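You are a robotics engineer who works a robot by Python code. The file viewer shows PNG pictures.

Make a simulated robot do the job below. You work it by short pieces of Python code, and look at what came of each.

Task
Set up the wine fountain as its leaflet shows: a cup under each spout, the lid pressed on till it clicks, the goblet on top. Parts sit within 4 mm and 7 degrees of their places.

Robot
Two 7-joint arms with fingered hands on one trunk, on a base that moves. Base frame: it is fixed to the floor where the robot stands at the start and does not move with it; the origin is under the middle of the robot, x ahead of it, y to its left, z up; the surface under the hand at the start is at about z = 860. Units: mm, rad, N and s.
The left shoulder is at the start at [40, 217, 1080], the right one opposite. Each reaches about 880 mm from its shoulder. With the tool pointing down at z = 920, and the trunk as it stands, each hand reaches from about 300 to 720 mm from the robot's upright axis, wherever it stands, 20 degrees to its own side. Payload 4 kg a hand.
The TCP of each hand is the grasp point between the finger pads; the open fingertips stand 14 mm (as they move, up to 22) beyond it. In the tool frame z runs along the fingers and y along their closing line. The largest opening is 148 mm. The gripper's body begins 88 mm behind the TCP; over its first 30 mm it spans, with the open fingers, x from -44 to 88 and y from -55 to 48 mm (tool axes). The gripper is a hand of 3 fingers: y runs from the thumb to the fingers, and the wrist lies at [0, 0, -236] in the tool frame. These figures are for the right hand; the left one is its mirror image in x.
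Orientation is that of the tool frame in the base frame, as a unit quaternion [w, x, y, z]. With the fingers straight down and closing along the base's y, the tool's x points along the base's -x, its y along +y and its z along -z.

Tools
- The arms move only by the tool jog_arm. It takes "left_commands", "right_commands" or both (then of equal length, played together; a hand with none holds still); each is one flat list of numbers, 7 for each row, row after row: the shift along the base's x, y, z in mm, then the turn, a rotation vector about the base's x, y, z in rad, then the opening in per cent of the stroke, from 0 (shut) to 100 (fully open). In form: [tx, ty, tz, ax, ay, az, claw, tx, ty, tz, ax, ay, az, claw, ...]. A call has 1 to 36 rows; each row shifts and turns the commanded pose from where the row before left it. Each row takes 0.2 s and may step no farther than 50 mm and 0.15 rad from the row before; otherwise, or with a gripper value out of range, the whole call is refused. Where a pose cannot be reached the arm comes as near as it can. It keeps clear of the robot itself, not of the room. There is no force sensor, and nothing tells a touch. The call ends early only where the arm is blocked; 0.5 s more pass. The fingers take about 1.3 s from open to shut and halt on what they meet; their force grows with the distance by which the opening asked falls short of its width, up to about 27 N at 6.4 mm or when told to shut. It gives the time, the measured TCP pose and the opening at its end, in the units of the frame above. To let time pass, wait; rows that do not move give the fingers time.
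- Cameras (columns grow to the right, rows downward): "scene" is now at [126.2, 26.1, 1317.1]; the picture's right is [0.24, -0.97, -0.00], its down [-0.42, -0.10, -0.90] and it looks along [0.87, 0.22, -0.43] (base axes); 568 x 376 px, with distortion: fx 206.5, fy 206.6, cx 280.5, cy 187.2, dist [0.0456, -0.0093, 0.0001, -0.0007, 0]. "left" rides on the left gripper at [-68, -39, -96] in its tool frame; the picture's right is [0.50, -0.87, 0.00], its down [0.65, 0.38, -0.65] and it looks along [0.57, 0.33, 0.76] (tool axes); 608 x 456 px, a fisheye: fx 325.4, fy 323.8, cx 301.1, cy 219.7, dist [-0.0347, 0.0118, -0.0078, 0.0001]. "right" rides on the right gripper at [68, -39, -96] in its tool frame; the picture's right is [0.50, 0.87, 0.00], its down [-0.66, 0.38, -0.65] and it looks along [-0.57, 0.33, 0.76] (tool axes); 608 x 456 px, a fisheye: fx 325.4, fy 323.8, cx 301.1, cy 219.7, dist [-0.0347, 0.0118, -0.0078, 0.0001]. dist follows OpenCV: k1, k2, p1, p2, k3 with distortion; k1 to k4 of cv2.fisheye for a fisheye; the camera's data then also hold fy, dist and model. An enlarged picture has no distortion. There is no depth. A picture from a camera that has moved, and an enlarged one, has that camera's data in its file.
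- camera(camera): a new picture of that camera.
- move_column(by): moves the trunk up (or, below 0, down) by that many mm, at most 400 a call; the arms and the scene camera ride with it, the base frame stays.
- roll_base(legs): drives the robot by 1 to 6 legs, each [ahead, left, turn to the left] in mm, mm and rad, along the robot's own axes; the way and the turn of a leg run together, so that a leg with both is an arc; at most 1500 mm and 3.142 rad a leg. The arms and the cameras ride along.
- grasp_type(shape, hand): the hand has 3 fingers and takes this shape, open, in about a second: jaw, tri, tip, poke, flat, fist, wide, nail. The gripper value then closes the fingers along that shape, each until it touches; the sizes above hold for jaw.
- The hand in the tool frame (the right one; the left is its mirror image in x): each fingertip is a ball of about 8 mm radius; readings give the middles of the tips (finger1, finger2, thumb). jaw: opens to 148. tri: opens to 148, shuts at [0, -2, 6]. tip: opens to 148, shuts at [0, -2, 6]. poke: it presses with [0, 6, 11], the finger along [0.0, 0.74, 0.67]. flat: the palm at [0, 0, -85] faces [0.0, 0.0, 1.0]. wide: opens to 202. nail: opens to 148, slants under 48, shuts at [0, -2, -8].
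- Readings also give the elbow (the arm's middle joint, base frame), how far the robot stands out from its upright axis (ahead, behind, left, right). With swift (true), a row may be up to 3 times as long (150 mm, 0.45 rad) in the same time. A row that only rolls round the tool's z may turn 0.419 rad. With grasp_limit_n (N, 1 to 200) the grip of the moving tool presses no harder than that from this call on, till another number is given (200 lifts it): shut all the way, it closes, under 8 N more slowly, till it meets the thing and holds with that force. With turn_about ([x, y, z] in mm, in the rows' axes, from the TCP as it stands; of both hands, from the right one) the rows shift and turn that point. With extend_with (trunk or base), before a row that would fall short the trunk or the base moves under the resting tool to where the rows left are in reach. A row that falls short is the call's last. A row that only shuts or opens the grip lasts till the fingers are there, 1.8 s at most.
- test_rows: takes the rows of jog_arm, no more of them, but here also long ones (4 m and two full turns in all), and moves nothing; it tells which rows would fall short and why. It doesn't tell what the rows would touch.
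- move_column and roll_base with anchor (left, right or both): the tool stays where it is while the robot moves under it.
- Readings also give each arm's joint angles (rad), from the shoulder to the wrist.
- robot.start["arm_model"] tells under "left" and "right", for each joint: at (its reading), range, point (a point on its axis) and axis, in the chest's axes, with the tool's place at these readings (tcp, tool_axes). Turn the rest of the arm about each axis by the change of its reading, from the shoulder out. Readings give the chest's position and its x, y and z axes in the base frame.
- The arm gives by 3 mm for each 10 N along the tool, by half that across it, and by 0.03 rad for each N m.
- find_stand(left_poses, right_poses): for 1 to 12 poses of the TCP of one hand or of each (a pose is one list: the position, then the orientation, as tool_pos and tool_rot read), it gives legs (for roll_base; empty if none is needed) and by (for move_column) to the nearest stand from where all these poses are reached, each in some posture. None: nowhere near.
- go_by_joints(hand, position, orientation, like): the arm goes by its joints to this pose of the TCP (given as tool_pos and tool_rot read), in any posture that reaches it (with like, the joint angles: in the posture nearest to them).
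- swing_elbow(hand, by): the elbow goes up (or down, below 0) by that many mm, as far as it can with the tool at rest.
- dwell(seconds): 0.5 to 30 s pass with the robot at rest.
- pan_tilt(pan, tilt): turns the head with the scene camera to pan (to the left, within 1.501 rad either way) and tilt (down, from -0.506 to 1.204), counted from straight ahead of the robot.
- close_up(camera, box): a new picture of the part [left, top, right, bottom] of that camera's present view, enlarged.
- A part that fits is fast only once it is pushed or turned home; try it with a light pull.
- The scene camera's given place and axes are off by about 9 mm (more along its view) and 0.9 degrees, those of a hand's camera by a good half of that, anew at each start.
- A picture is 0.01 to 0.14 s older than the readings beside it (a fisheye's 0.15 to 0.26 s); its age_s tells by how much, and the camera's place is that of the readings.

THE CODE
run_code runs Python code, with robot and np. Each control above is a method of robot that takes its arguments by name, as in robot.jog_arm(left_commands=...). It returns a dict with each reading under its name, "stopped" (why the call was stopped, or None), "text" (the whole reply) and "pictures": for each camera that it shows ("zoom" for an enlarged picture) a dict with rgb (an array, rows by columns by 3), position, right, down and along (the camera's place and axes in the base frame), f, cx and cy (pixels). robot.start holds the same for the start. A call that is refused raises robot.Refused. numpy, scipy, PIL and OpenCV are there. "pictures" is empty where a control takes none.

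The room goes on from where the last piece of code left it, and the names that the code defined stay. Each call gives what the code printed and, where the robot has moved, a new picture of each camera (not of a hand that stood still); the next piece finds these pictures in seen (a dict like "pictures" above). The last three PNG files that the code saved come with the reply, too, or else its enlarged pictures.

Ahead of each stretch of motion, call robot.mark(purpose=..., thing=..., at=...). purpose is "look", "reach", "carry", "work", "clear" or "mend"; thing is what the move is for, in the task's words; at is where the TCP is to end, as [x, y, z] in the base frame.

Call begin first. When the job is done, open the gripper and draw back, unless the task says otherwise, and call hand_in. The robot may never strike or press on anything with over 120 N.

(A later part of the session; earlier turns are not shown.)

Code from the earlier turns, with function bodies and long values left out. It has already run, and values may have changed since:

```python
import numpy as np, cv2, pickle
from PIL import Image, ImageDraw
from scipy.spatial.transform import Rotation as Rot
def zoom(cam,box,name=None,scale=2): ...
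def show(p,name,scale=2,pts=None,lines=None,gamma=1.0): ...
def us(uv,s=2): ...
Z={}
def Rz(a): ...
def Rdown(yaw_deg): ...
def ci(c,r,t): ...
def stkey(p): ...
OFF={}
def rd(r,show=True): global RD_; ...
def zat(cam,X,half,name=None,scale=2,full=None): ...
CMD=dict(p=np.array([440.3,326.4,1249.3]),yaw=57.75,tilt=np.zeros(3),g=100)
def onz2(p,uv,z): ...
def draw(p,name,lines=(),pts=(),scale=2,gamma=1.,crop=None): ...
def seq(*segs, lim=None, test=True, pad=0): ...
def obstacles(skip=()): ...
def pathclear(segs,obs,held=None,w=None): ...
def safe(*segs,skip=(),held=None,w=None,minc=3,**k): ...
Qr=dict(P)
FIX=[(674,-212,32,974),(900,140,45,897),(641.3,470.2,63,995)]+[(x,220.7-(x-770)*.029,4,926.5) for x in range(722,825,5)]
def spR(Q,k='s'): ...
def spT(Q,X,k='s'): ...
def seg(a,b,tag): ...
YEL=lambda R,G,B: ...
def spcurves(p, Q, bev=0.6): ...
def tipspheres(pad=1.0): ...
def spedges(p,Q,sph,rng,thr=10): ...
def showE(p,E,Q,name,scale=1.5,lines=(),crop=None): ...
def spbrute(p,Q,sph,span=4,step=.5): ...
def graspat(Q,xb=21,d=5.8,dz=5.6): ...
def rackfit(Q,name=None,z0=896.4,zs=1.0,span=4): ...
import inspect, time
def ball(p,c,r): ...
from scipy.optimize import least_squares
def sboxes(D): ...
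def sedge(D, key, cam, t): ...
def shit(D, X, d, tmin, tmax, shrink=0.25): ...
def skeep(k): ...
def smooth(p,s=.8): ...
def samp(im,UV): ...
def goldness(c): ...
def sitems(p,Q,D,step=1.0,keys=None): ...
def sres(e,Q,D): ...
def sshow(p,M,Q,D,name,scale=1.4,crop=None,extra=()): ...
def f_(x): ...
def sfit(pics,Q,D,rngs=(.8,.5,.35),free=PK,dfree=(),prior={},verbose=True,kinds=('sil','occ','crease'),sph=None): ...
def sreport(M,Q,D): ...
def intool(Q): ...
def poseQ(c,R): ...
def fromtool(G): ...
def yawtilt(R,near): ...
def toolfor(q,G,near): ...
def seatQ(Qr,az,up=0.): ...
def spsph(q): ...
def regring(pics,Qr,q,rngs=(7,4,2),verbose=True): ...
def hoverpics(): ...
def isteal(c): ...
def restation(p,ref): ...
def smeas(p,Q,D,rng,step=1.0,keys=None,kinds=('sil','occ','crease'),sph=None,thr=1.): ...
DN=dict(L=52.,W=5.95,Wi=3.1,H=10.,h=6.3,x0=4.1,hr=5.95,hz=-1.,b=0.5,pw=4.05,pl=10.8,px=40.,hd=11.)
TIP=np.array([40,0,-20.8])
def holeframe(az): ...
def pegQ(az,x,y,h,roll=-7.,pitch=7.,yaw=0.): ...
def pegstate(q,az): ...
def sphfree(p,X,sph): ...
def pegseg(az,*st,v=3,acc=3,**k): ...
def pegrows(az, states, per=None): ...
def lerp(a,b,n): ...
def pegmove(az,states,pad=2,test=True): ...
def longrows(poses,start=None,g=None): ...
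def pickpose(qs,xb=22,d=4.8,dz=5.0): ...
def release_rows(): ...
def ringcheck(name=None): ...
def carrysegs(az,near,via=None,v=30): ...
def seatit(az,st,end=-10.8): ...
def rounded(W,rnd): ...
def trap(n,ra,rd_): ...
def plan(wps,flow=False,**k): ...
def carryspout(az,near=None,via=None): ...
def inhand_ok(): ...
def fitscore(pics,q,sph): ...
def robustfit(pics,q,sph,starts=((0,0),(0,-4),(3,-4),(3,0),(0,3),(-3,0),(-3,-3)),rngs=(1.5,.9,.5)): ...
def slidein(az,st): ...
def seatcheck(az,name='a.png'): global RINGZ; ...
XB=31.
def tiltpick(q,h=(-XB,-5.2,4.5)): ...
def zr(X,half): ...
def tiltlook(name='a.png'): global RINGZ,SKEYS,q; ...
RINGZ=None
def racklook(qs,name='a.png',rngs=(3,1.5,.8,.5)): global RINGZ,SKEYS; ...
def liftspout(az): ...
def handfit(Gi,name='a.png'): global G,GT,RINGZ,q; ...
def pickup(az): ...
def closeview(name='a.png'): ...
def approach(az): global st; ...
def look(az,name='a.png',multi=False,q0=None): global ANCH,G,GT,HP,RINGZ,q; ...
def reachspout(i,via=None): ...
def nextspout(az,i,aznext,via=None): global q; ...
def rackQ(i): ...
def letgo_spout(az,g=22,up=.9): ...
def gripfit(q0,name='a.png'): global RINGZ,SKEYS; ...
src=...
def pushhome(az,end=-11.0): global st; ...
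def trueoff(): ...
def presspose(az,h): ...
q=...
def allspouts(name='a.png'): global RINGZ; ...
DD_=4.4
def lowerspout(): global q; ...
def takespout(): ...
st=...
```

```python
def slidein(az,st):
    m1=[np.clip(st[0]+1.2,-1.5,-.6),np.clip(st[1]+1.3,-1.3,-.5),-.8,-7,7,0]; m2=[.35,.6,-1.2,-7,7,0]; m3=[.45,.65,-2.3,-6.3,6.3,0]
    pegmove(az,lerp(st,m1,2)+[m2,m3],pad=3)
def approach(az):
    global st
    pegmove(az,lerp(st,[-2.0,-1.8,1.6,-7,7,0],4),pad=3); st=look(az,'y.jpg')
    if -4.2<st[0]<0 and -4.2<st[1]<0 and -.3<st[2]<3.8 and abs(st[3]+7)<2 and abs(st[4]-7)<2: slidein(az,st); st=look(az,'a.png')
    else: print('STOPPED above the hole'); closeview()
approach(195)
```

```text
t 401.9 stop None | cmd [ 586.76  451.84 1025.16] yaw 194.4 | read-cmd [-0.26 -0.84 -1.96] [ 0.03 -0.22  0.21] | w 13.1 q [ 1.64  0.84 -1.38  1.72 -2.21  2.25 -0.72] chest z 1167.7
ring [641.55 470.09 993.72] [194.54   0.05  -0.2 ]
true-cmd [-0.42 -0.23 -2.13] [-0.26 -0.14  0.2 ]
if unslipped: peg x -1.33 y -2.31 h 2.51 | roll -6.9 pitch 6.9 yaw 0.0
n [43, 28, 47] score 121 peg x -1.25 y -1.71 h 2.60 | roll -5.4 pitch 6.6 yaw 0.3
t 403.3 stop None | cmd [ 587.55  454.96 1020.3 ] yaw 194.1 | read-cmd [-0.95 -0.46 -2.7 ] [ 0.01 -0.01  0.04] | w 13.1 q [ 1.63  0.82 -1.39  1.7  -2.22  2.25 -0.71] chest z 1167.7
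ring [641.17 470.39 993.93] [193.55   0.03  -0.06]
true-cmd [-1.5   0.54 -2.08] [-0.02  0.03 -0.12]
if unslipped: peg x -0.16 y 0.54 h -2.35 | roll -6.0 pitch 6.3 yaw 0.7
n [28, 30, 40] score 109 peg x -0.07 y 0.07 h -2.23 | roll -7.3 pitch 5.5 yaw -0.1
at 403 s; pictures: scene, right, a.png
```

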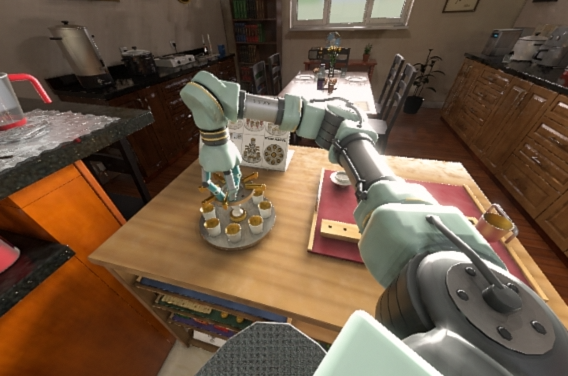

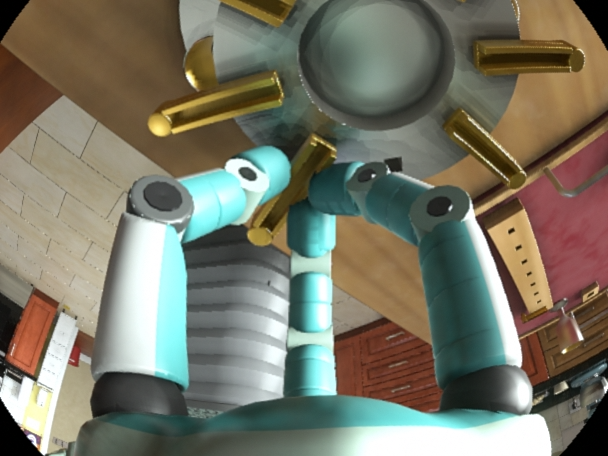

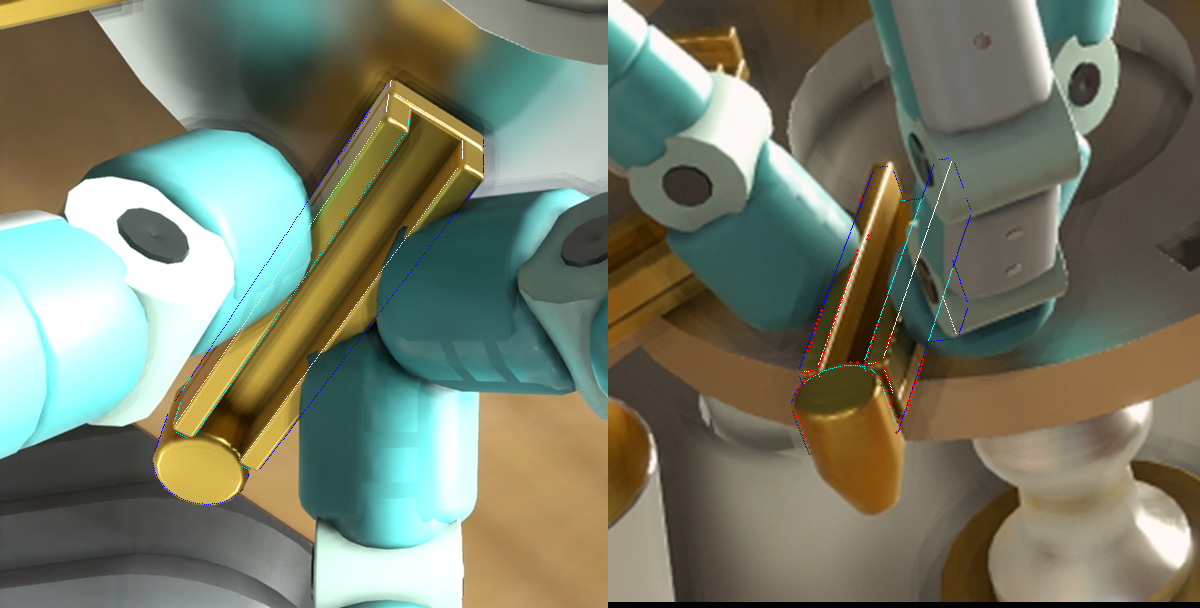

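```python
def pushhome(az,end=-11.0,ra=195.4):
    global st
    m1=[0,.05,min(-2.8,st[2]-1),-3.3,3,0]; m2=[0,-.2,-6,-.3,.0,0]
    pegmove(az,lerp(st,m1,2)+lerp(m1,m2,2),pad=2); st=look(az,'y.jpg')
    if st[2]<-2.8 and abs(st[3])<3.5 and abs(st[4])<4:
        Qr['r_a']=np.radians(ra); st=pegstate(q,az)
        pegmove(az,lerp(st,[0,0,end,0,0,0],3),pad=2); st=look(az); return st[2]
    print('STOPPED at the mouth'); closeview()
print(pushhome(195,-11.2))
```

```text
t 404.7 stop None | cmd [ 585.97  450.8  1014.49] yaw 194.9 | read-cmd [-0.27  0.4  -3.49] [0.04 0.07 0.  ] | w 13.0 q [ 1.56  0.9  -1.3   1.87 -2.26  2.13 -0.58] chest z 1167.7
ring [642.64 470.6  993.7 ] [193.83  -0.04   0.26]
true-cmd [ 0.02  0.86 -3.37] [-0.43 -0.16  0.1 ]
if unslipped: peg x -0.04 y -0.26 h -7.67 | roll -0.8 pitch -0.4 yaw -0.1
n [26, 26, 47] score 100 peg x -0.26 y 0.30 h -7.79 | roll 0.6 pitch 0.3 yaw 0.5
peg x -0.23 y 1.68 h -7.79 | roll 0.6 pitch 0.3 yaw -1.0
t 405.9 stop None | cmd [ 586.56  449.34 1011.03] yaw 195.9 | read-cmd [ 0.24 -1.44 -2.53] [ 0.03 -0.12  0.45] | w 13.0 q [ 1.56  0.9  -1.31  1.88 -2.27  2.13 -0.6 ] chest z 1167.7
ring [641.91 470.09 993.78] [195.66   0.09   0.09]
true-cmd [-0.75  0.37 -2.57] [-0.23 -0.2  -0.  ]
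if unslipped: peg x -0.03 y 0.32 h -10.20 | roll 0.1 pitch 0.1 yaw -0.4
n [17, 28, 27] score 85 peg x -0.29 y 0.49 h -10.42 | roll 0.5 pitch 1.0 yaw -0.4
-10.422964997214322
at 406 s; pictures: scene, right, a.png
```

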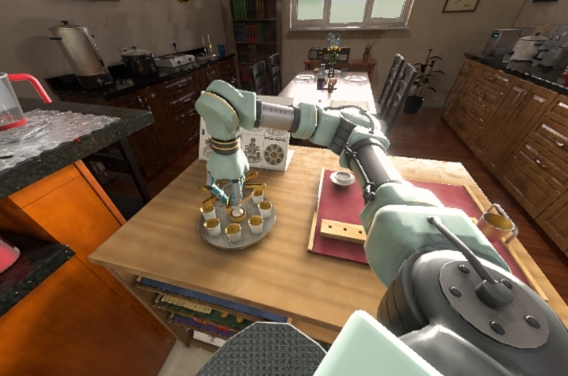

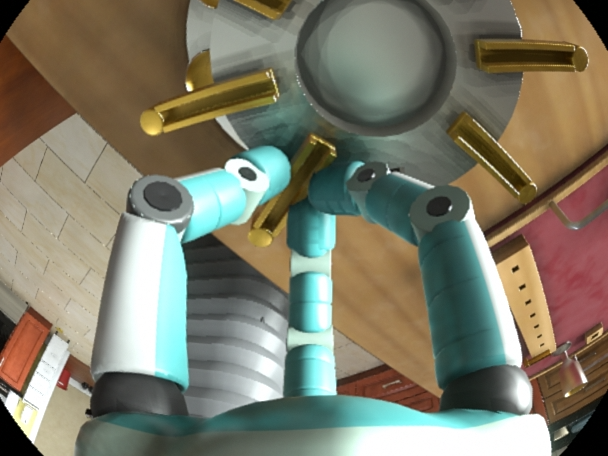

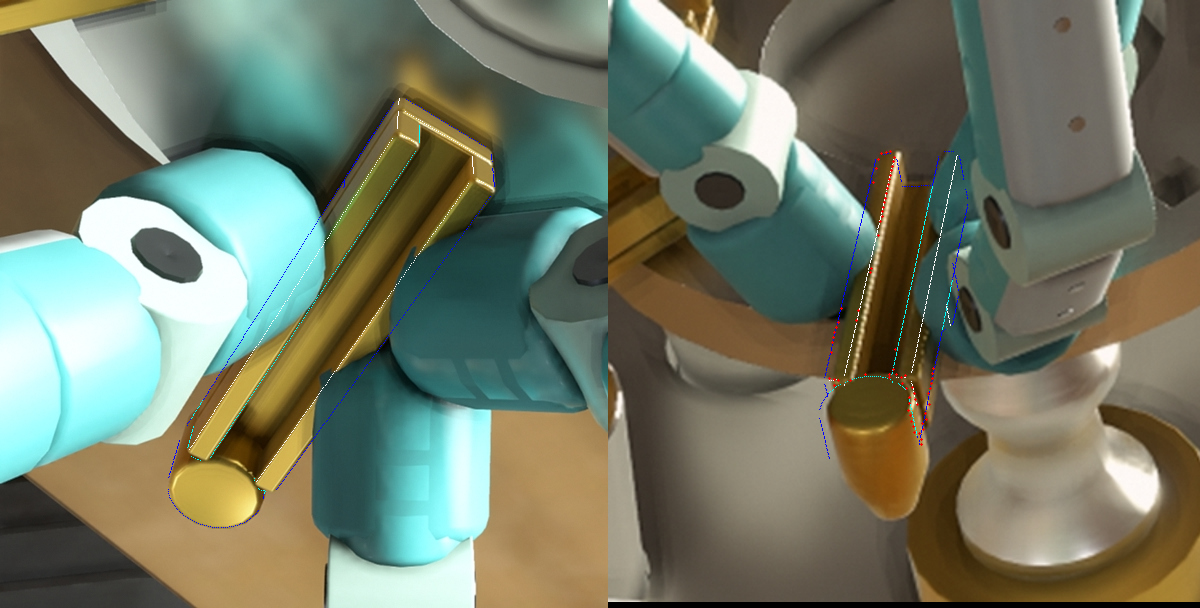

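```python
letgo_spout(195,up=.4); qs=seatcheck(195,'y.jpg'); s_=pegstate(qs,195)
ga=Z['gobA']; OFF[stkey(ga)]=np.r_[0,0,0,0,0,0]
rim=[(247,470),(262,440),(330,398),(420,366),(500,346),(570,341),(606,350),(607,400),(560,437),(480,468),(400,490),(330,502),(270,498)]
foot=[(50,190),(62,150),(100,115),(160,93),(200,104),(214,135),(205,165),(100,226),(65,218)]
rimS=[(303,16),(350,20),(420,42),(480,80),(512,120),(505,148),(460,159),(400,150),(330,118),(288,82)]
footS=[(295,325),(280,295),(250,272),(125,292),(160,325),(215,350),(265,355),(290,342)]
gs=Z['gobAs']
def raydist(p,uv,c,r):
    X=np.atleast_2d(onz2(p,np.array(uv,float),c[2])); return np.hypot(X[:,0]-c[0],X[:,1]-c[1])-r
def f(x): return np.r_[raydist(ga,rim,x[:3],x[3])*.3,raydist(gs,rimS,x[:3],x[3]),raydist(ga,foot,[x[0],x[1],x[5]],x[4]),raydist(gs,footS,[x[0],x[1],x[5]],x[4])]
r=least_squares(f,[674,-212,973.5,32,27,871]); print(r.x,np.std(r.fun)); GOB=r.x.copy(); print(FIX)
draw(ga,'a.png',lines=[ci(GOB[0],GOB[1],GOB[2],GOB[3]) if False else np.array([[GOB[0]+rr*np.cos(a),GOB[1]+rr*np.sin(a),z] for a in np.linspace(0,6.3,60)]) for rr,z in((GOB[3],GOB[2]),(GOB[4],GOB[5]))],scale=1);
```

```text
t 408.6 stop None | cmd [ 586.56  449.34 1033.03] yaw 195.9 | read-cmd [ 0.24 -1.04 -3.83] [ 0.02 -0.01  0.45] | w 38.3 q [ 1.62  0.9  -1.32  1.86 -2.25  2.17 -0.63] chest z 1167.7
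ring [641.75 470.18 993.69] [195.94   0.14  -0.02]
scores [141, 140] peg x -0.43 y -0.25 h -11.63 | roll -2.4 pitch -0.2 yaw -1.1
[ 674.89 -214.7   972.69   28.57   25.41  871.39] 1.2620917791778126
[(674, -212, 32, 974), (900, 140, 45, 897), (641.3, 470.2, 63, 995), (722, 222.09199999999998, 4, 926.5), (727, 221.947, 4, 926.5), (732, 221.802, 4, 926.5), (737, 221.65699999999998, 4, 926.5), (742, 221.512, 4, 926.5), (747, 221.367, 4, 926.5), (752, 221.22199999999998, 4, 926.5), (757, 221.077, 4, 926.5), (762, 220.932, 4, 926.5), (767, 220.78699999999998, 4, 926.5), (772, 220.642, 4, 926.5), (777, 220.49699999999999, 4, 926.5), (782, 220.35199999999998, 4, 926.5), (787, 220.207, 4, 926.5), (792, 220.06199999999998, 4, 926.5), (797, 219.917, 4, 926.5), (802, 219.772, 4, 926.5), (807, 219.62699999999998, 4, 926.5), (812, 219.482, 4, 926.5), (817, 219.337, 4, 926.5), (822, 219.19199999999998, 4, 926.5)]
at 409 s; pictures: scene, right, a.png
```

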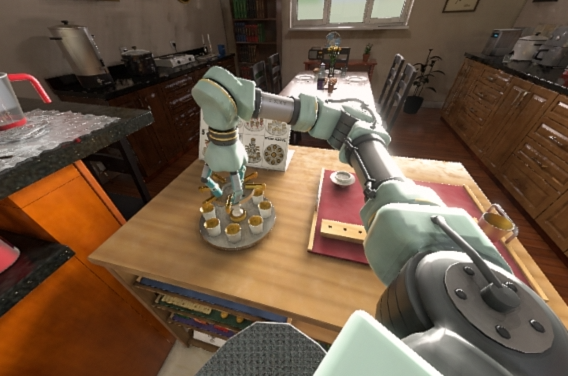

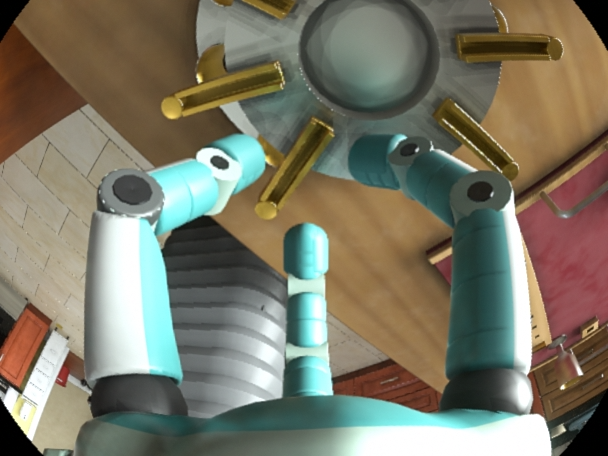

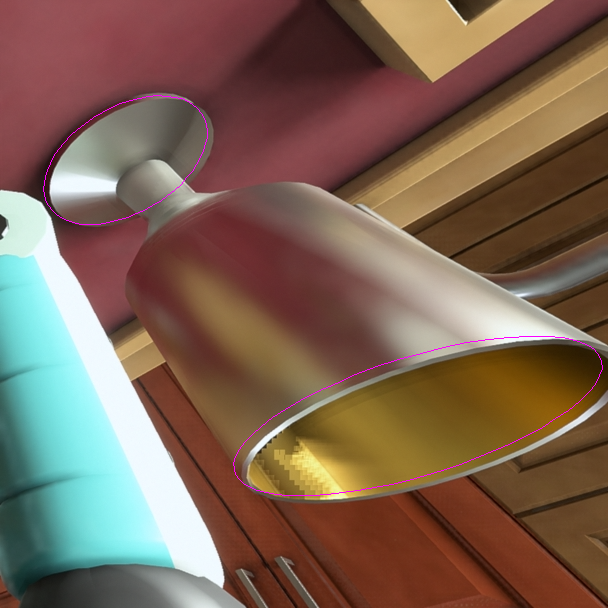

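```python
def f(x): return np.r_[raydist(ga,rim,x[:3],x[3])*.3,raydist(ga,foot,[x[0],x[1],871.5],x[4])]
r=least_squares(f,[674,-212,973.5,32,27]); print(r.x,np.std(r.fun))
XB=28.; p1=pickpose(rackQ(7),xb=XB,d=DD_)+[-.5,1.,4]; keep=dict(CMD); CMD.update(p=p1-[0,0,8],R=Rdown(178.3)); S=tipspheres(1.); CMD.update(keep)
dr=np.hypot(S[:,0]-674,S[:,1]+213)-31; dz=S[:,2]-974; d=np.hypot(np.maximum(dr,0),np.maximum(dz,0))-S[:,3]; k=np.argsort(d)[:3]; print(np.c_[S[k],d[k]])
i=7; robot.mark(purpose='reach',thing='spout',at=(p1-[0,0,4]).tolist()); a0=CMD['p']
sg=([np.r_[600,345,1038.],p1+[0,35,85],p1+[0,0,35],p1],dict(flow=True,yaw=178.3,tilt=np.zeros(3),g=25,v=36,skip=(0,4),ease=7))
print(pathclear([sg],obstacles(()),None,None)); seq(sg,test='only')
```

```text
[ 675.96 -216.32  974.06   28.86   25.93] 0.27362921652250954
[[ 669.76 -161.47  944.16   11.5     9.2 ]
 [ 669.76 -161.47  944.16   11.5     9.2 ]
 [ 668.67 -160.79  951.12   11.71    9.76]]
clear fingers 9.9 [ 624.26 -130.43  920.04] | held 99.0 None
9.866162660838242
TEST: 23 every row is in reach
right fingertips at the last pose, as now bent (base frame): [[648.0, -147.0, 900.0], [600.0, -145.0, 899.0], [625.0, -104.0, 900.0]]
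at 409 s; pictures: scene
```

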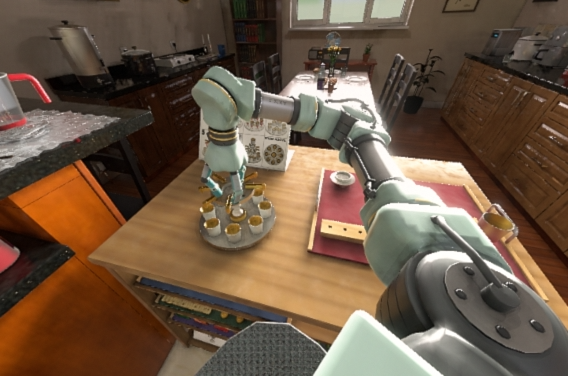

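```python
FIX[0]=(675.5,-215.5,30.5,974.5)
if safe(sg,pad=3):
    q=racklook(rackQ(7),'y.jpg'); h=intool(q)[0]
    if 6<h[2]<13 and abs(h[1]+4)<3.5: pickup(240)
    else: Image.open('y.jpg').save('a.png')
```

```text
clear fingers 14.8 [ 588.44  434.7  1033.73] | held 99.0 None
t 413.9 stop None | cmd [ 624.26 -130.43  909.9 ] yaw 178.3 | read-cmd [-0.16 -0.47 -4.7 ] [-0.   -0.11  0.1 ] | w 36.7 q [ 1.63  2.48 -1.65  2.07 -2.24  1.89 -1.55] chest z 1166.0
n 319 s_x 597.07(0.04) s_y -124.12(0.03) s_z 902.15(0.10) s_a -1.73(0.03)
head in tool [-27.37  -5.5    7.75]
[ 0.66  1.07 -3.05]
t 415.1 stop None | cmd [ 624.92 -129.36  906.85] yaw 178.3 | read-cmd [ 0.38 -1.34 -3.45] [-0.   -0.11  0.1 ] | w 32.5 q [ 1.63  2.48 -1.66  2.06 -2.24  1.88 -1.54] chest z 1166.0
n 322 s_x 596.44(0.04) s_y -124.12(0.03) s_z 902.11(0.09) s_a -1.88(0.03)
head in tool [-28.63  -4.4    4.75]
t 416.9 stop None | cmd [ 624.92 -129.36  906.85] yaw 178.3 | read-cmd [ 0.78 -0.04 -3.65] [-0.   -0.11  0.1 ] | w 18.0 q [ 1.63  2.48 -1.65  2.06 -2.24  1.89 -1.54] chest z 1166.0
[[7.4, 7.3, 2.1], [-6.8, 7.2, 2.6], [0.1, -15.1, 4.6]]
t 418.7 stop None | cmd [ 624.92 -129.36  934.85] yaw 178.3 | read-cmd [-0.02 -1.94 -3.75] [-0.   -0.11  0.1 ] | w 17.2 q [ 1.57  2.48 -1.57  2.07 -2.19  1.92 -1.56] chest z 1166.0
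[[6.0, 8.2, 2.2], [-6.8, 7.2, 2.6], [0.1, -13.3, 4.9]]
scores [41, 36, 35, 33] in hand [-27.45  -2.57   4.04] [ 1.03  4.77 -4.67]
at 419 s; pictures: scene, right, a.png
```

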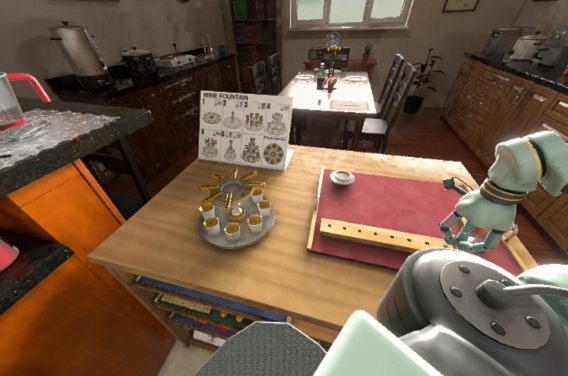

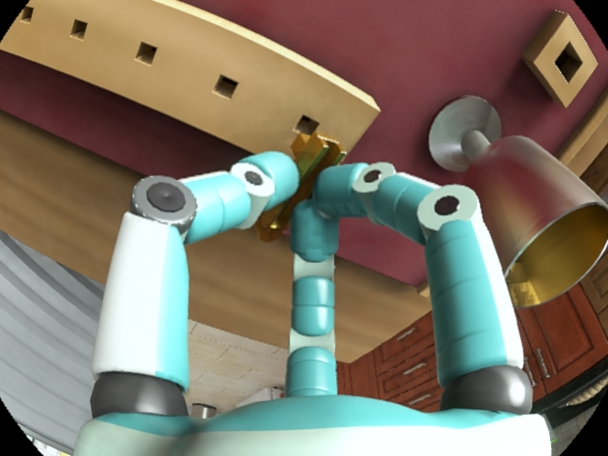

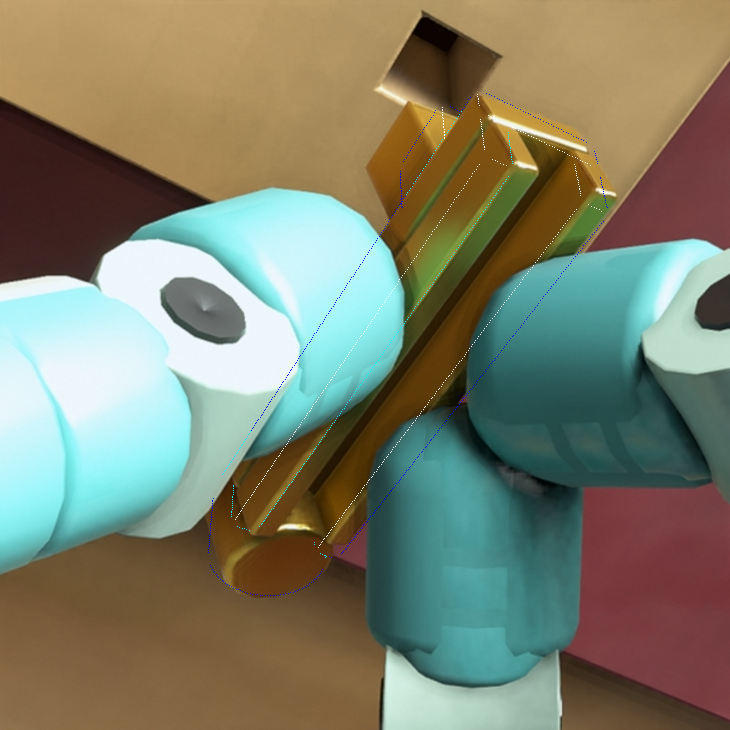

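```python
def rolledfit(q0,rolls,name='a.png'):
    global RINGZ; RINGZ=None
    n=zr(spT(q0,[27,0,-5]),72); OFF.pop(stkey(n),None); sph=tipspheres(1.); best=[]
    for ro in rolls:
        R=spR(q0)@Rot.from_euler('X',ro,degrees=True).as_matrix(); qq=poseQ(spT(q0,[28,0,-3])-R@[28,0,-3],R)
        try: sfit([n],qq,DN,rngs=(2.5,1.5),free=('s_x','s_y','s_a'),kinds=('sil',),sph=sph,verbose=False); sfit([n],qq,DN,rngs=(1.2,.8,.5,.4),sph=sph); best.append((fitscore([n],qq,sph),qq))
        except Exception as e: print(e)
    best.sort(key=lambda r:-r[0]); print([round(b[0]) for b in best]); qq=best[0][1]; sshow(n,[],qq,DN,name,1.3)
    T=[CMD['p']+CMD['R']@np.array(t) for t in RD_['right_fingertips']]; print([spR(qq).T@(t-[qq['s_x'],qq['s_y'],qq['s_z']]) for t in T]); return qq
q0=fromtool((np.array([-28,-2,3.5]),np.diag([1,-1,-1.])))
qk=rolledfit(q0,(14,20,26)); s=zat('scene',[625,-127,925],24,'c.png',1.4)
```

```text
n 140 s_x 596.31(0.08) s_y -128.32(0.05) s_z 929.45(0.14) s_a 0.70(0.13) s_roll 15.03(0.16) s_pitch -0.92(0.21)
n 191 s_x 596.13(0.07) s_y -128.05(0.04) s_z 928.73(0.10) s_a -2.22(0.12) s_roll 20.84(0.14) s_pitch -0.60(0.18)
n 187 s_x 596.12(0.07) s_y -128.06(0.04) s_z 928.72(0.10) s_a -2.22(0.12) s_roll 20.85(0.14) s_pitch -0.58(0.19)
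[79, 79, 45]
[array([34.96, -6.39,  6.27]), array([22.14, -5.71,  5.71]), array([28.76, 12.69, -3.82])]
at 419 s; pictures: a.png, c.png
```

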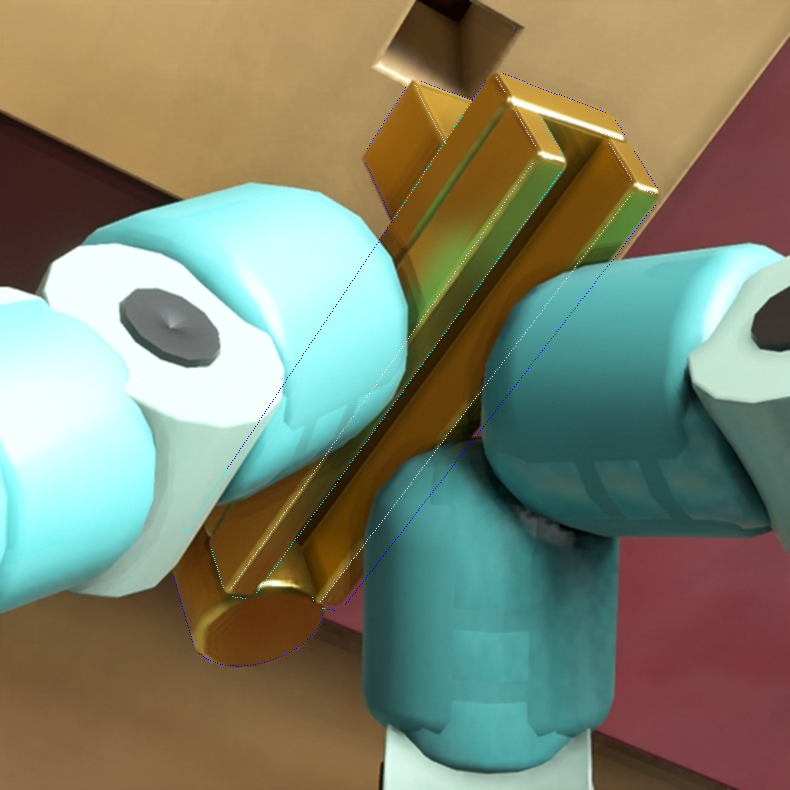

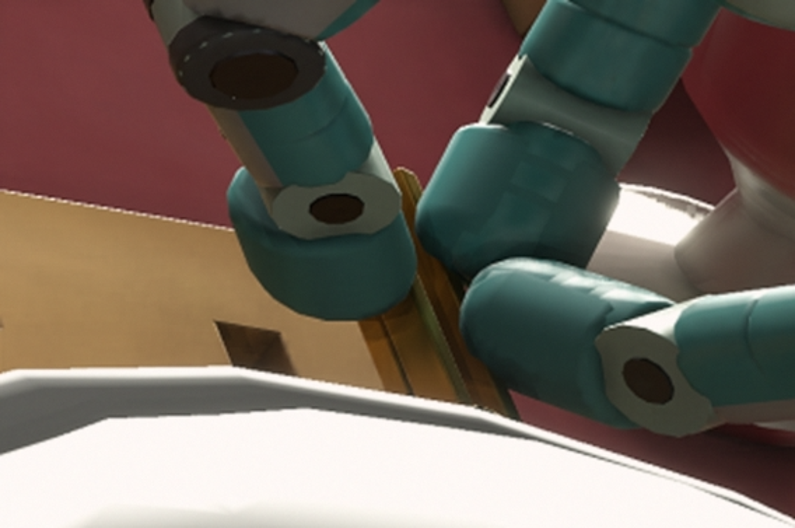

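```python
def rackhole(c0,zt,name=None):
    n=zr(c0,26); OFF.pop(stkey(n),None); im=smooth(n); c=np.array(c0,float); c[2]=zt; a=np.radians(-1.7); hw=5.0
    if name: draw(n,name,lines=[np.array([c+Rz(a)@[sx*hw,sy*hw,0] for sx,sy in((1,1),(1,-1),(-1,-1),(-1,1),(1,1))])],scale=1.2)
    return n
nb=zr(spT(qk,[27,0,-5]),72); OFF.pop(stkey(nb),None)
for z in (892.1,):
    cs=[onz2(nb,us(uv,1.3),z) for uv in [(523,27),(372,67)]]; print(cs,(cs[0]+cs[1])/2,np.linalg.norm(cs[0]-cs[1])/2**.5)
HC=(cs[0]+cs[1])/2; rackhole(HC,892.1,'a.png'); print('peg tip',spT(qk,TIP))
_holeframe=holeframe
def holeframe(az): return (HC.copy(),Rz(np.radians(-1.7))) if az=='rack' else _holeframe(az)
q=qk; G=intool(q); st=pegstate(q,'rack')
tgt=[-.6,.6,2.2,7,3,0]; S_=lerp(st,[-.8,.8,6,9,3,0],3)+lerp([-.8,.8,6,9,3,0],tgt,2); pegmove('rack',S_,pad=3,test='only')
```

```text
[array([ 642.49, -128.81,  892.1 ]), array([ 632.83, -118.74,  892.1 ])] [ 637.66 -123.77  892.1 ] 9.865603405855605
peg tip [ 636.6  -122.37  909.68]
peg x -1.10 y 1.37 h 16.12 | roll 20.8 pitch -0.6 yaw -0.5
TEST every row is in reach
right fingertips at the last pose, as now bent (base frame): [[633.0, -134.0, 917.0], [620.0, -134.0, 918.0], [627.0, -114.0, 910.0]]
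at 419 s; pictures: scene, a.png
```

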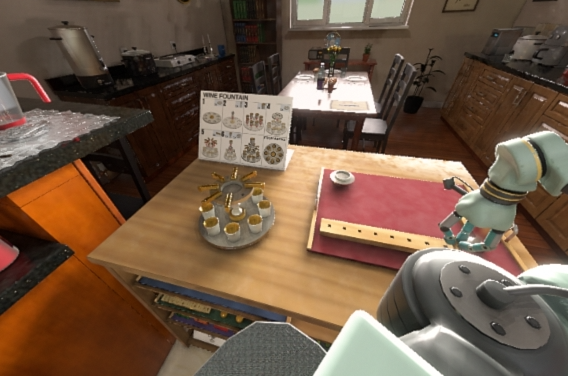

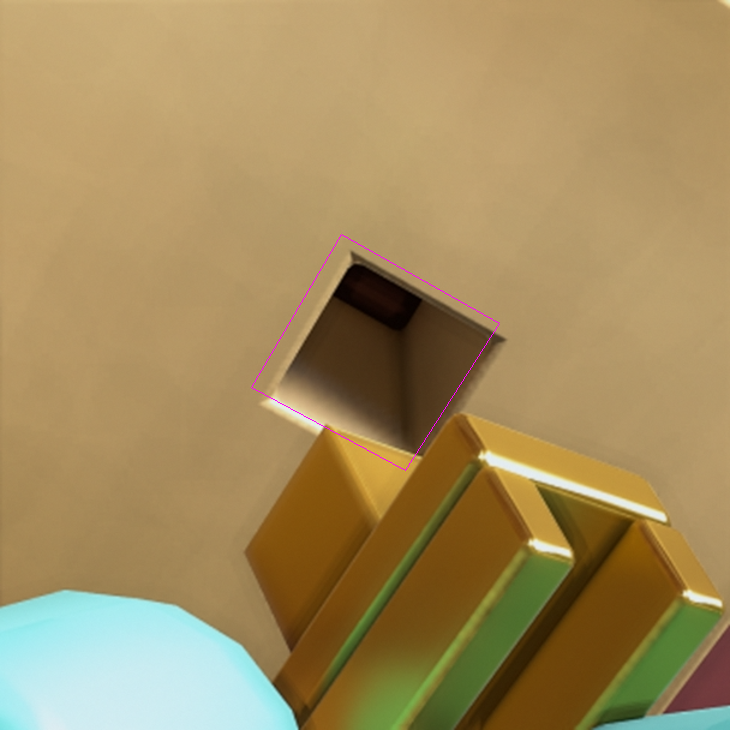

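```python
nh=rackhole(HC,892.1); cs=[onz2(nh,us(uv,1.2),892.1) for uv in [(351,252),(505,339),(260,404)]]; HC=(cs[1]+cs[2])/2; print(HC,np.linalg.norm(cs[0]-cs[1]),np.linalg.norm(cs[0]-cs[2]))
st=pegstate(q,'rack'); robot.mark(purpose='mend',thing='spout',at=[626,-127,908])
mid=[-1,1,7,10,3,0]; tgt=[-.8,.8,3,7,4,0]; pegmove('rack',lerp(st,mid,3)+lerp(mid,tgt,2),pad=3); print(RD_['right_fingertips'])
qk=rolledfit(fromtool(G),(0,4),'b.png'); nh=zr(HC+[0,0,3],30); OFF.pop(stkey(nh),None); show(nh,'a.png',1.3)
```

```text
[ 637.03 -124.56  892.1 ] 9.822250863139569 10.04700659606401
peg x -0.49 y 2.18 h 16.12 | roll 20.8 pitch -0.6 yaw -0.5
t 420.4 stop None | cmd [ 626.95 -124.77  922.91] yaw 179.9 | read-cmd [-1.95 -1.83 -4.31] [ 0.07 -0.04 -0.05] | w 17.2 q [ 1.46  2.32 -1.64  2.12 -2.35  2.   -1.43] chest z 1170.1
[[6.0, 8.2, 2.2], [-6.8, 7.2, 2.6], [0.1, -13.3, 4.9]]
n 190 s_x 597.72(0.06) s_y -125.62(0.05) s_z 919.19(0.08) s_a -1.61(0.10) s_roll 7.34(0.12) s_pitch 4.04(0.13)
n 190 s_x 597.72(0.06) s_y -125.61(0.05) s_z 919.19(0.07) s_a -1.61(0.10) s_roll 7.34(0.12) s_pitch 4.04(0.13)
[80, 80]
[array([34.94, -6.28,  6.35]), array([22.13, -5.57,  5.79]), array([28.79, 12.76, -3.85])]
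at 420 s; pictures: scene, right, b.png, a.png
```

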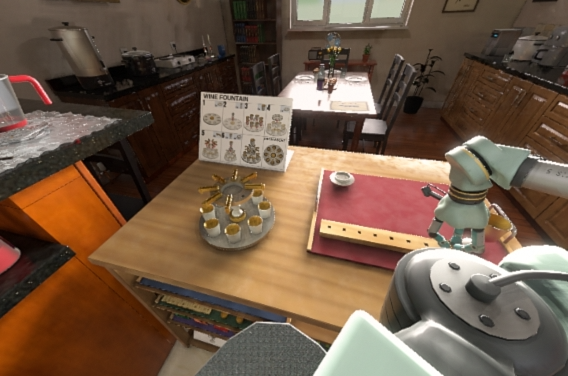

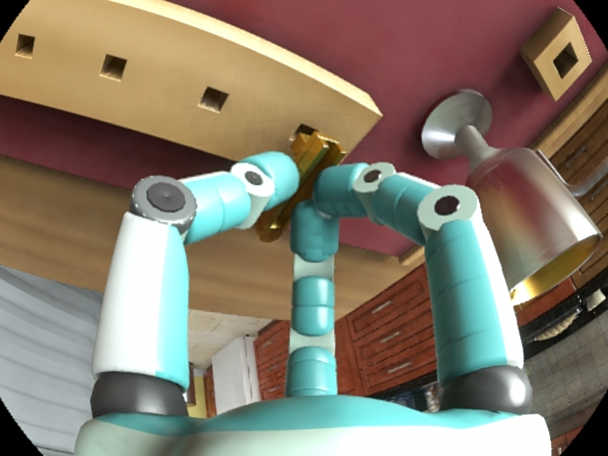

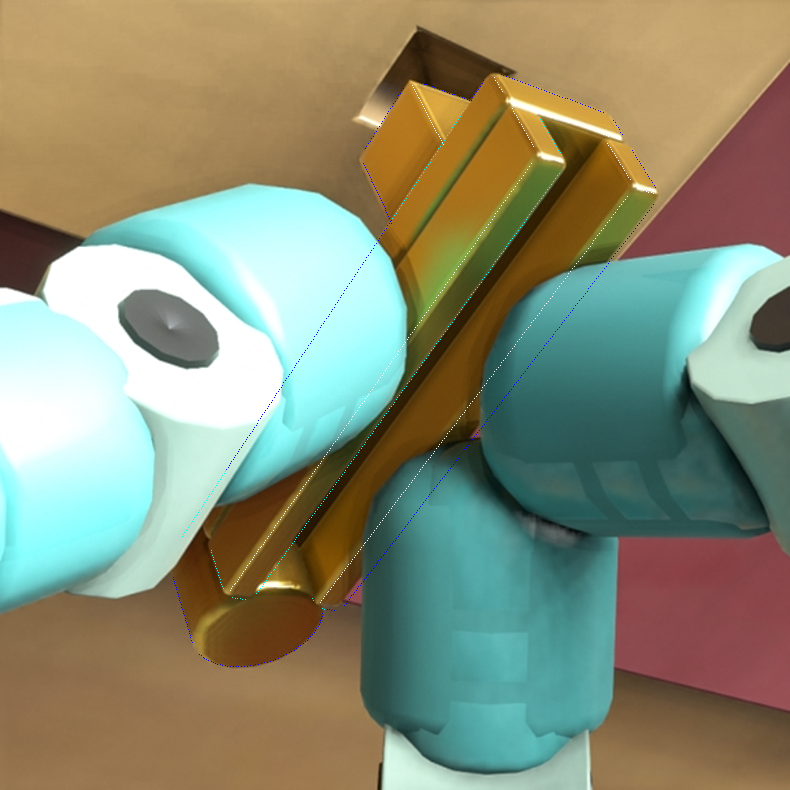

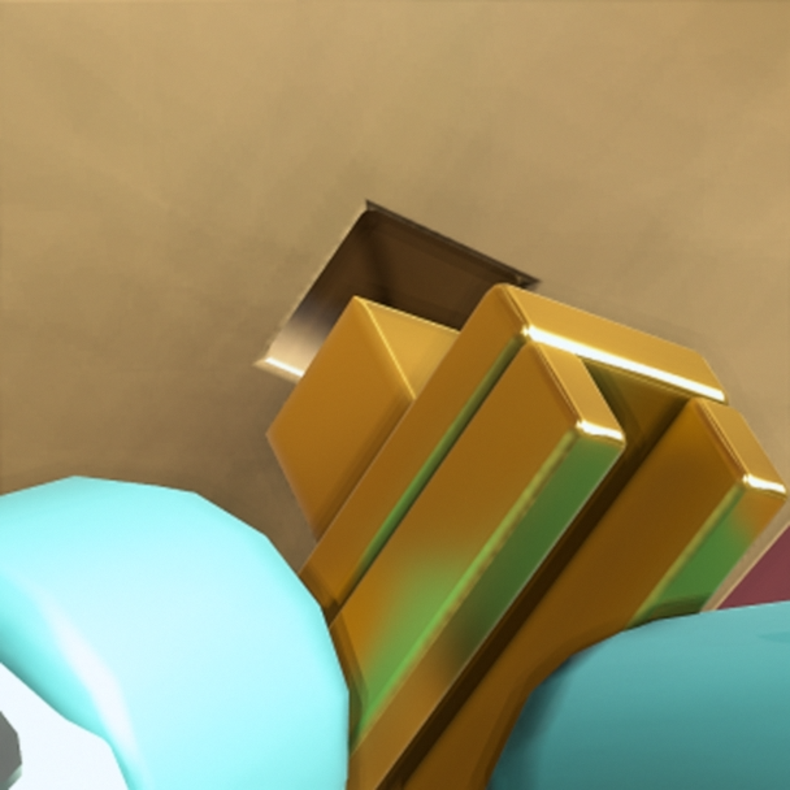

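```python
for z in (892.1,893.,894.):
    cs=[onz2(nh,us(uv,1.3),z) for uv in [(368,200),(541,282),(254,364)]]; print((cs[1]+cs[2])/2,np.linalg.norm(cs[0]-cs[1]),np.linalg.norm(cs[0]-cs[2]))
cs=[onz2(nh,us(uv,1.3),892.6) for uv in [(368,200),(541,282),(254,364)]]; HC=(cs[1]+cs[2])/2; q=qk; G=intool(q); st=pegstate(q,'rack')
m1=[-.1,.25,.3,6,4,0]; m2=[.1,-.1,-2.2,4.5,3,0]
if abs(st[0])<3 and abs(st[1])<3:
    pegmove('rack',lerp(st,m1,2)+lerp(m1,m2,2),pad=3); print(RD_['right_fingertips'])
    qk=rolledfit(fromtool(G),(0,),'y.jpg'); nh=zr(HC+[0,0,3],30); OFF.pop(stkey(nh),None); show(nh,'a.png',1.3)
```

```text
[ 637.55 -124.83  892.1 ] 9.900187065506646 10.02083308372543
[ 638.04 -124.34  893.  ] 9.822122326208037 9.941817029073151
[ 638.6 -123.8  894. ] 9.735383726987354 9.854021412792742
peg x -1.62 y 0.83 h 2.43 | roll 7.3 pitch 4.0 yaw 0.1
t 422.3 stop None | cmd [ 628.19 -124.36  917.88] yaw 179.5 | read-cmd [-1.09 -1.34 -3.28] [ 0.04 -0.12  0.17] | w 13.8 q [ 1.45  2.3  -1.66  2.15 -2.4   2.   -1.37] chest z 1170.1
[[7.1, 9.5, 3.3], [-9.3, 9.2, 4.1], [-0.1, -12.8, 6.1]]
n 200 s_x 598.09(0.06) s_y -125.32(0.07) s_z 911.75(0.09) s_a -3.77(0.12) s_roll 8.17(0.14) s_pitch 1.95(0.13)
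[84]
[array([37.28, -5.95,  7.41]), array([20.87, -6.64,  7.16]), array([28.93, 12.8 , -4.25])]
at 422 s; pictures: scene, right, a.png
```

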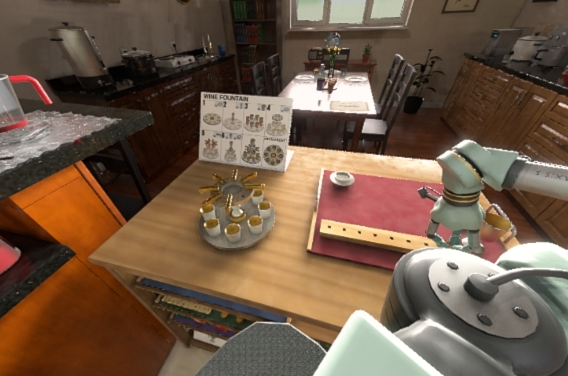

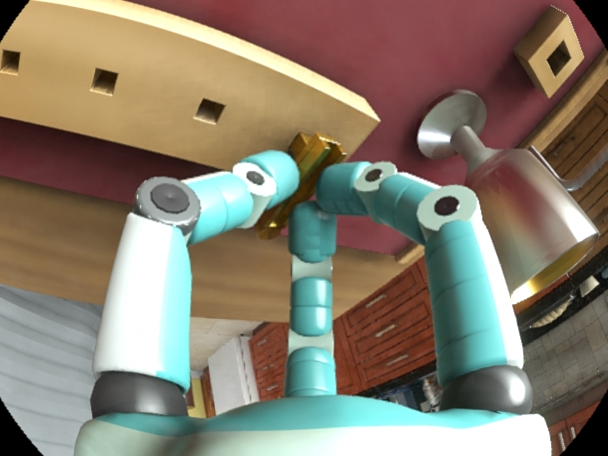

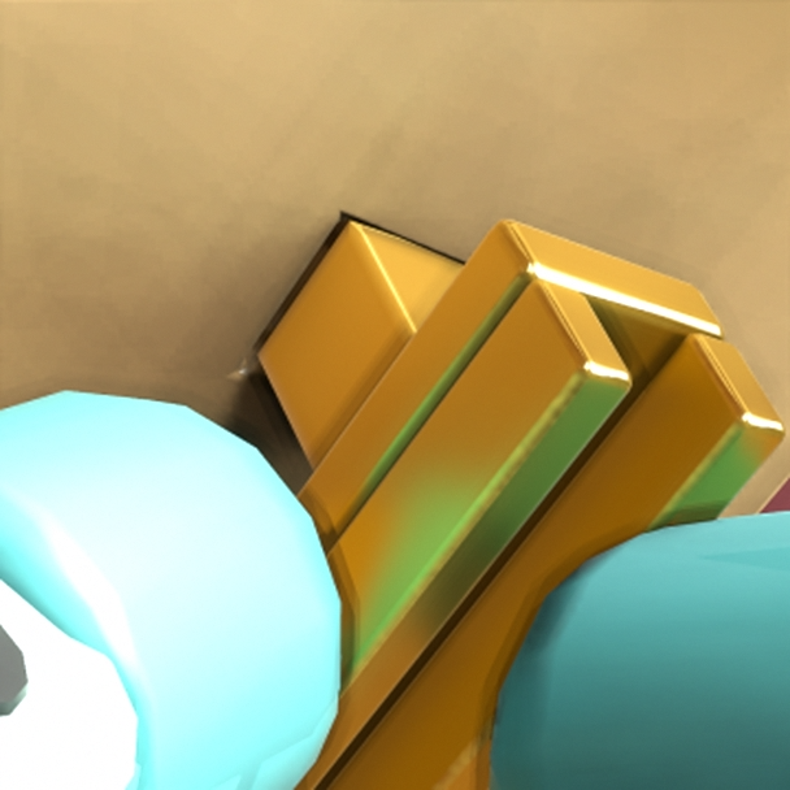

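```python
q=qk; G=intool(q); st=pegstate(q,'rack')
pegmove('rack',lerp(st,[st[0],st[1],-7.3,3,1,-.5],3),pad=1); print(RD_['right_fingertips'])
seq(('g',24),('wait',3)); print(RD_['right_fingertips'])
q=dict(s_x=HC[0]-40,s_y=HC[1]+1.2,s_z=902.6,s_a=np.radians(-1.7),s_roll=0.,s_pitch=0.)
qk=rolledfit(q,(0,5),'a.png')
```

```text
peg x -0.34 y -0.21 h -3.48 | roll 8.2 pitch 1.9 yaw -2.1
t 423.4 stop None | cmd [ 627.83 -122.07  913.38] yaw 180.7 | read-cmd [-0.43 -0.13 -5.48] [0.07 0.11 0.2 ] | w 13.8 q [ 1.4   2.25 -1.69  2.19 -2.48  2.02 -1.29] chest z 1170.1
[[6.9, 8.6, 4.1], [-9.4, 9.6, 3.6], [-0.1, -12.8, 6.1]]
t 425.3 stop None | cmd [ 627.83 -122.07  913.38] yaw 180.7 | read-cmd [ 0.27 -0.93 -2.38] [ 0.07 -0.24  0.15] | w 35.8 q [ 1.4   2.25 -1.68  2.19 -2.48  2.02 -1.29] chest z 1169.1
[[21.7, 13.5, 6.5], [-21.5, 12.7, 5.5], [-0.7, -25.1, 4.9]]
n 311 s_x 596.69(0.06) s_y -124.43(0.06) s_z 900.51(0.07) s_a -0.70(0.11) s_roll 1.16(0.19) s_pitch 0.38(0.12)
n 311 s_x 596.69(0.06) s_y -124.43(0.06) s_z 900.51(0.07) s_a -0.69(0.11) s_roll 1.17(0.18) s_pitch 0.37(0.12)
[123, 123]
[array([ 52.86, -11.67,  11.32]), array([  9.73, -11.12,  13.9 ]), array([29.38, 24.17, -1.27])]
at 425 s; pictures: scene, right, a.png
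```

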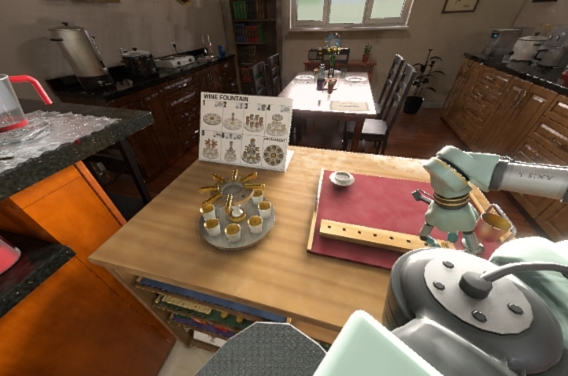

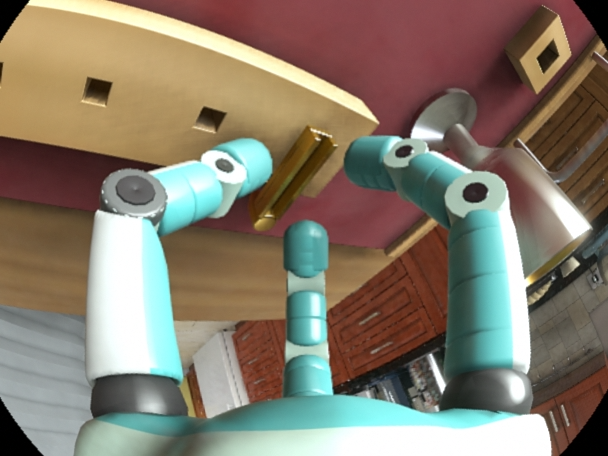

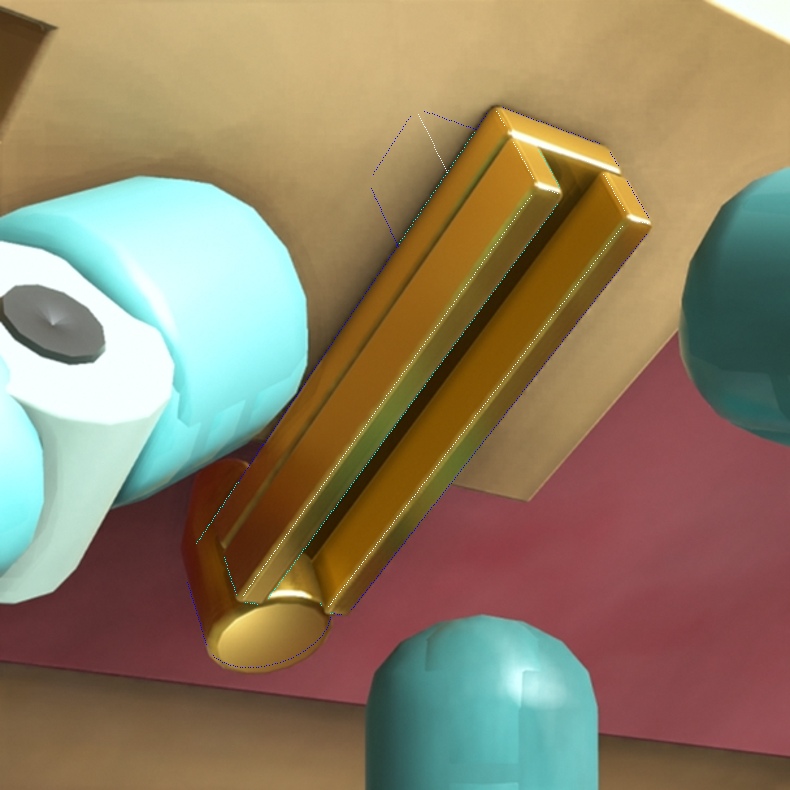

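```python
DD_=3.4; q=dict(qk,s_z=901.8,s_roll=0.,s_pitch=0.); p=pickpose(q,xb=XB,d=DD_,dz=8); print(p-CMD['p'])
sg=([p],dict(flow=True,yaw=179.,tilt=np.zeros(3),g=25,v=6,w=.09,skip=(0,0),ease=3))
safe(sg,pad=3); q=racklook(q)
```

```text
[-3.18 -6.11 -3.58]
clear fingers 17.7 [ 624.65 -128.17  909.8 ] | held 99.0 None
t 427.4 stop None | cmd [ 624.65 -128.17  909.8 ] yaw 179.0 | read-cmd [ 0.15 -1.03 -3.9 ] [-0.23  0.    0.43] | w 36.5 q [ 1.6   2.47 -1.65  2.07 -2.21  1.86 -1.54] chest z 1165.9
n 321 s_x 597.20(0.04) s_y -124.18(0.02) s_z 902.10(0.07) s_a -0.51(0.03)
head in tool [-27.51  -3.51   7.7 ]
at 427 s; pictures: scene, right, a.png
```

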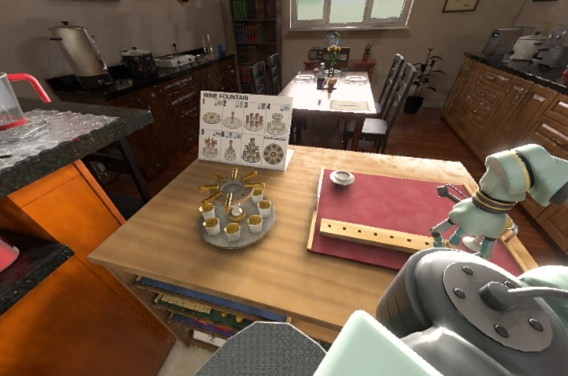

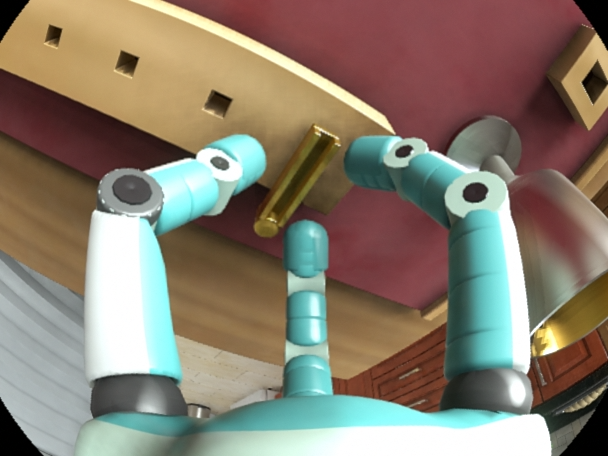

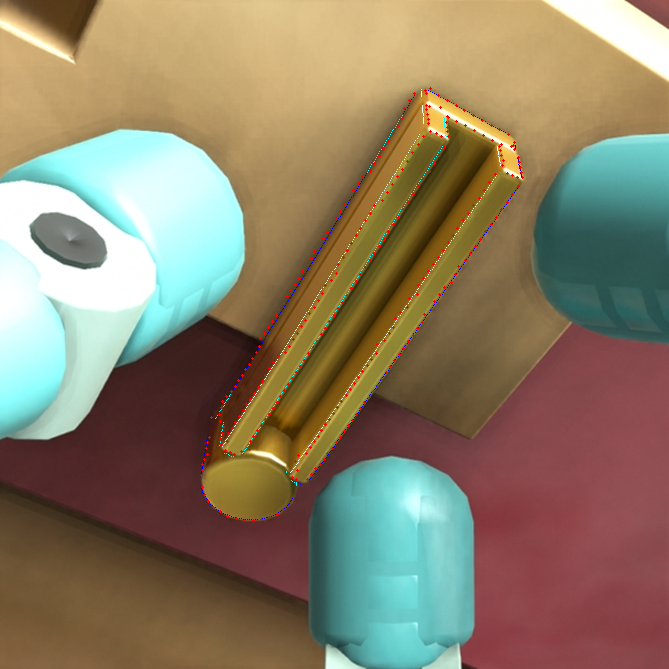

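```python
tgt=pickpose(q,xb=XB,d=DD_,dz=4.4); print(tgt-CMD['p']); seq(([tgt],dict(v=3,acc=3,g=23)),pad=3)
q=racklook(q,'y.jpg',rngs=(2,1.2,.8,.5)); h=intool(q)
if 4.1<h[0][2]<5.2:
    seq(('g',0),('wait',6),lim=8); print(RD_['right_fingertips']); qk=gripfit(q)
else: Image.open('y.jpg').save('a.png')
```

```text
[ 0.52  0.34 -3.3 ]
t 428.5 stop None | cmd [ 625.17 -127.83  906.5 ] yaw 179.0 | read-cmd [-0.17 -2.57 -3.7 ] [-0.23  0.    0.43] | w 34.2 q [ 1.61  2.47 -1.66  2.07 -2.22  1.85 -1.53] chest z 1165.9
n 318 s_x 598.01(0.04) s_y -124.11(0.03) s_z 902.49(0.07) s_a -0.65(0.03)
head in tool [-27.22  -3.25   4.  ]
at 429 s; pictures: scene, right, a.png
```

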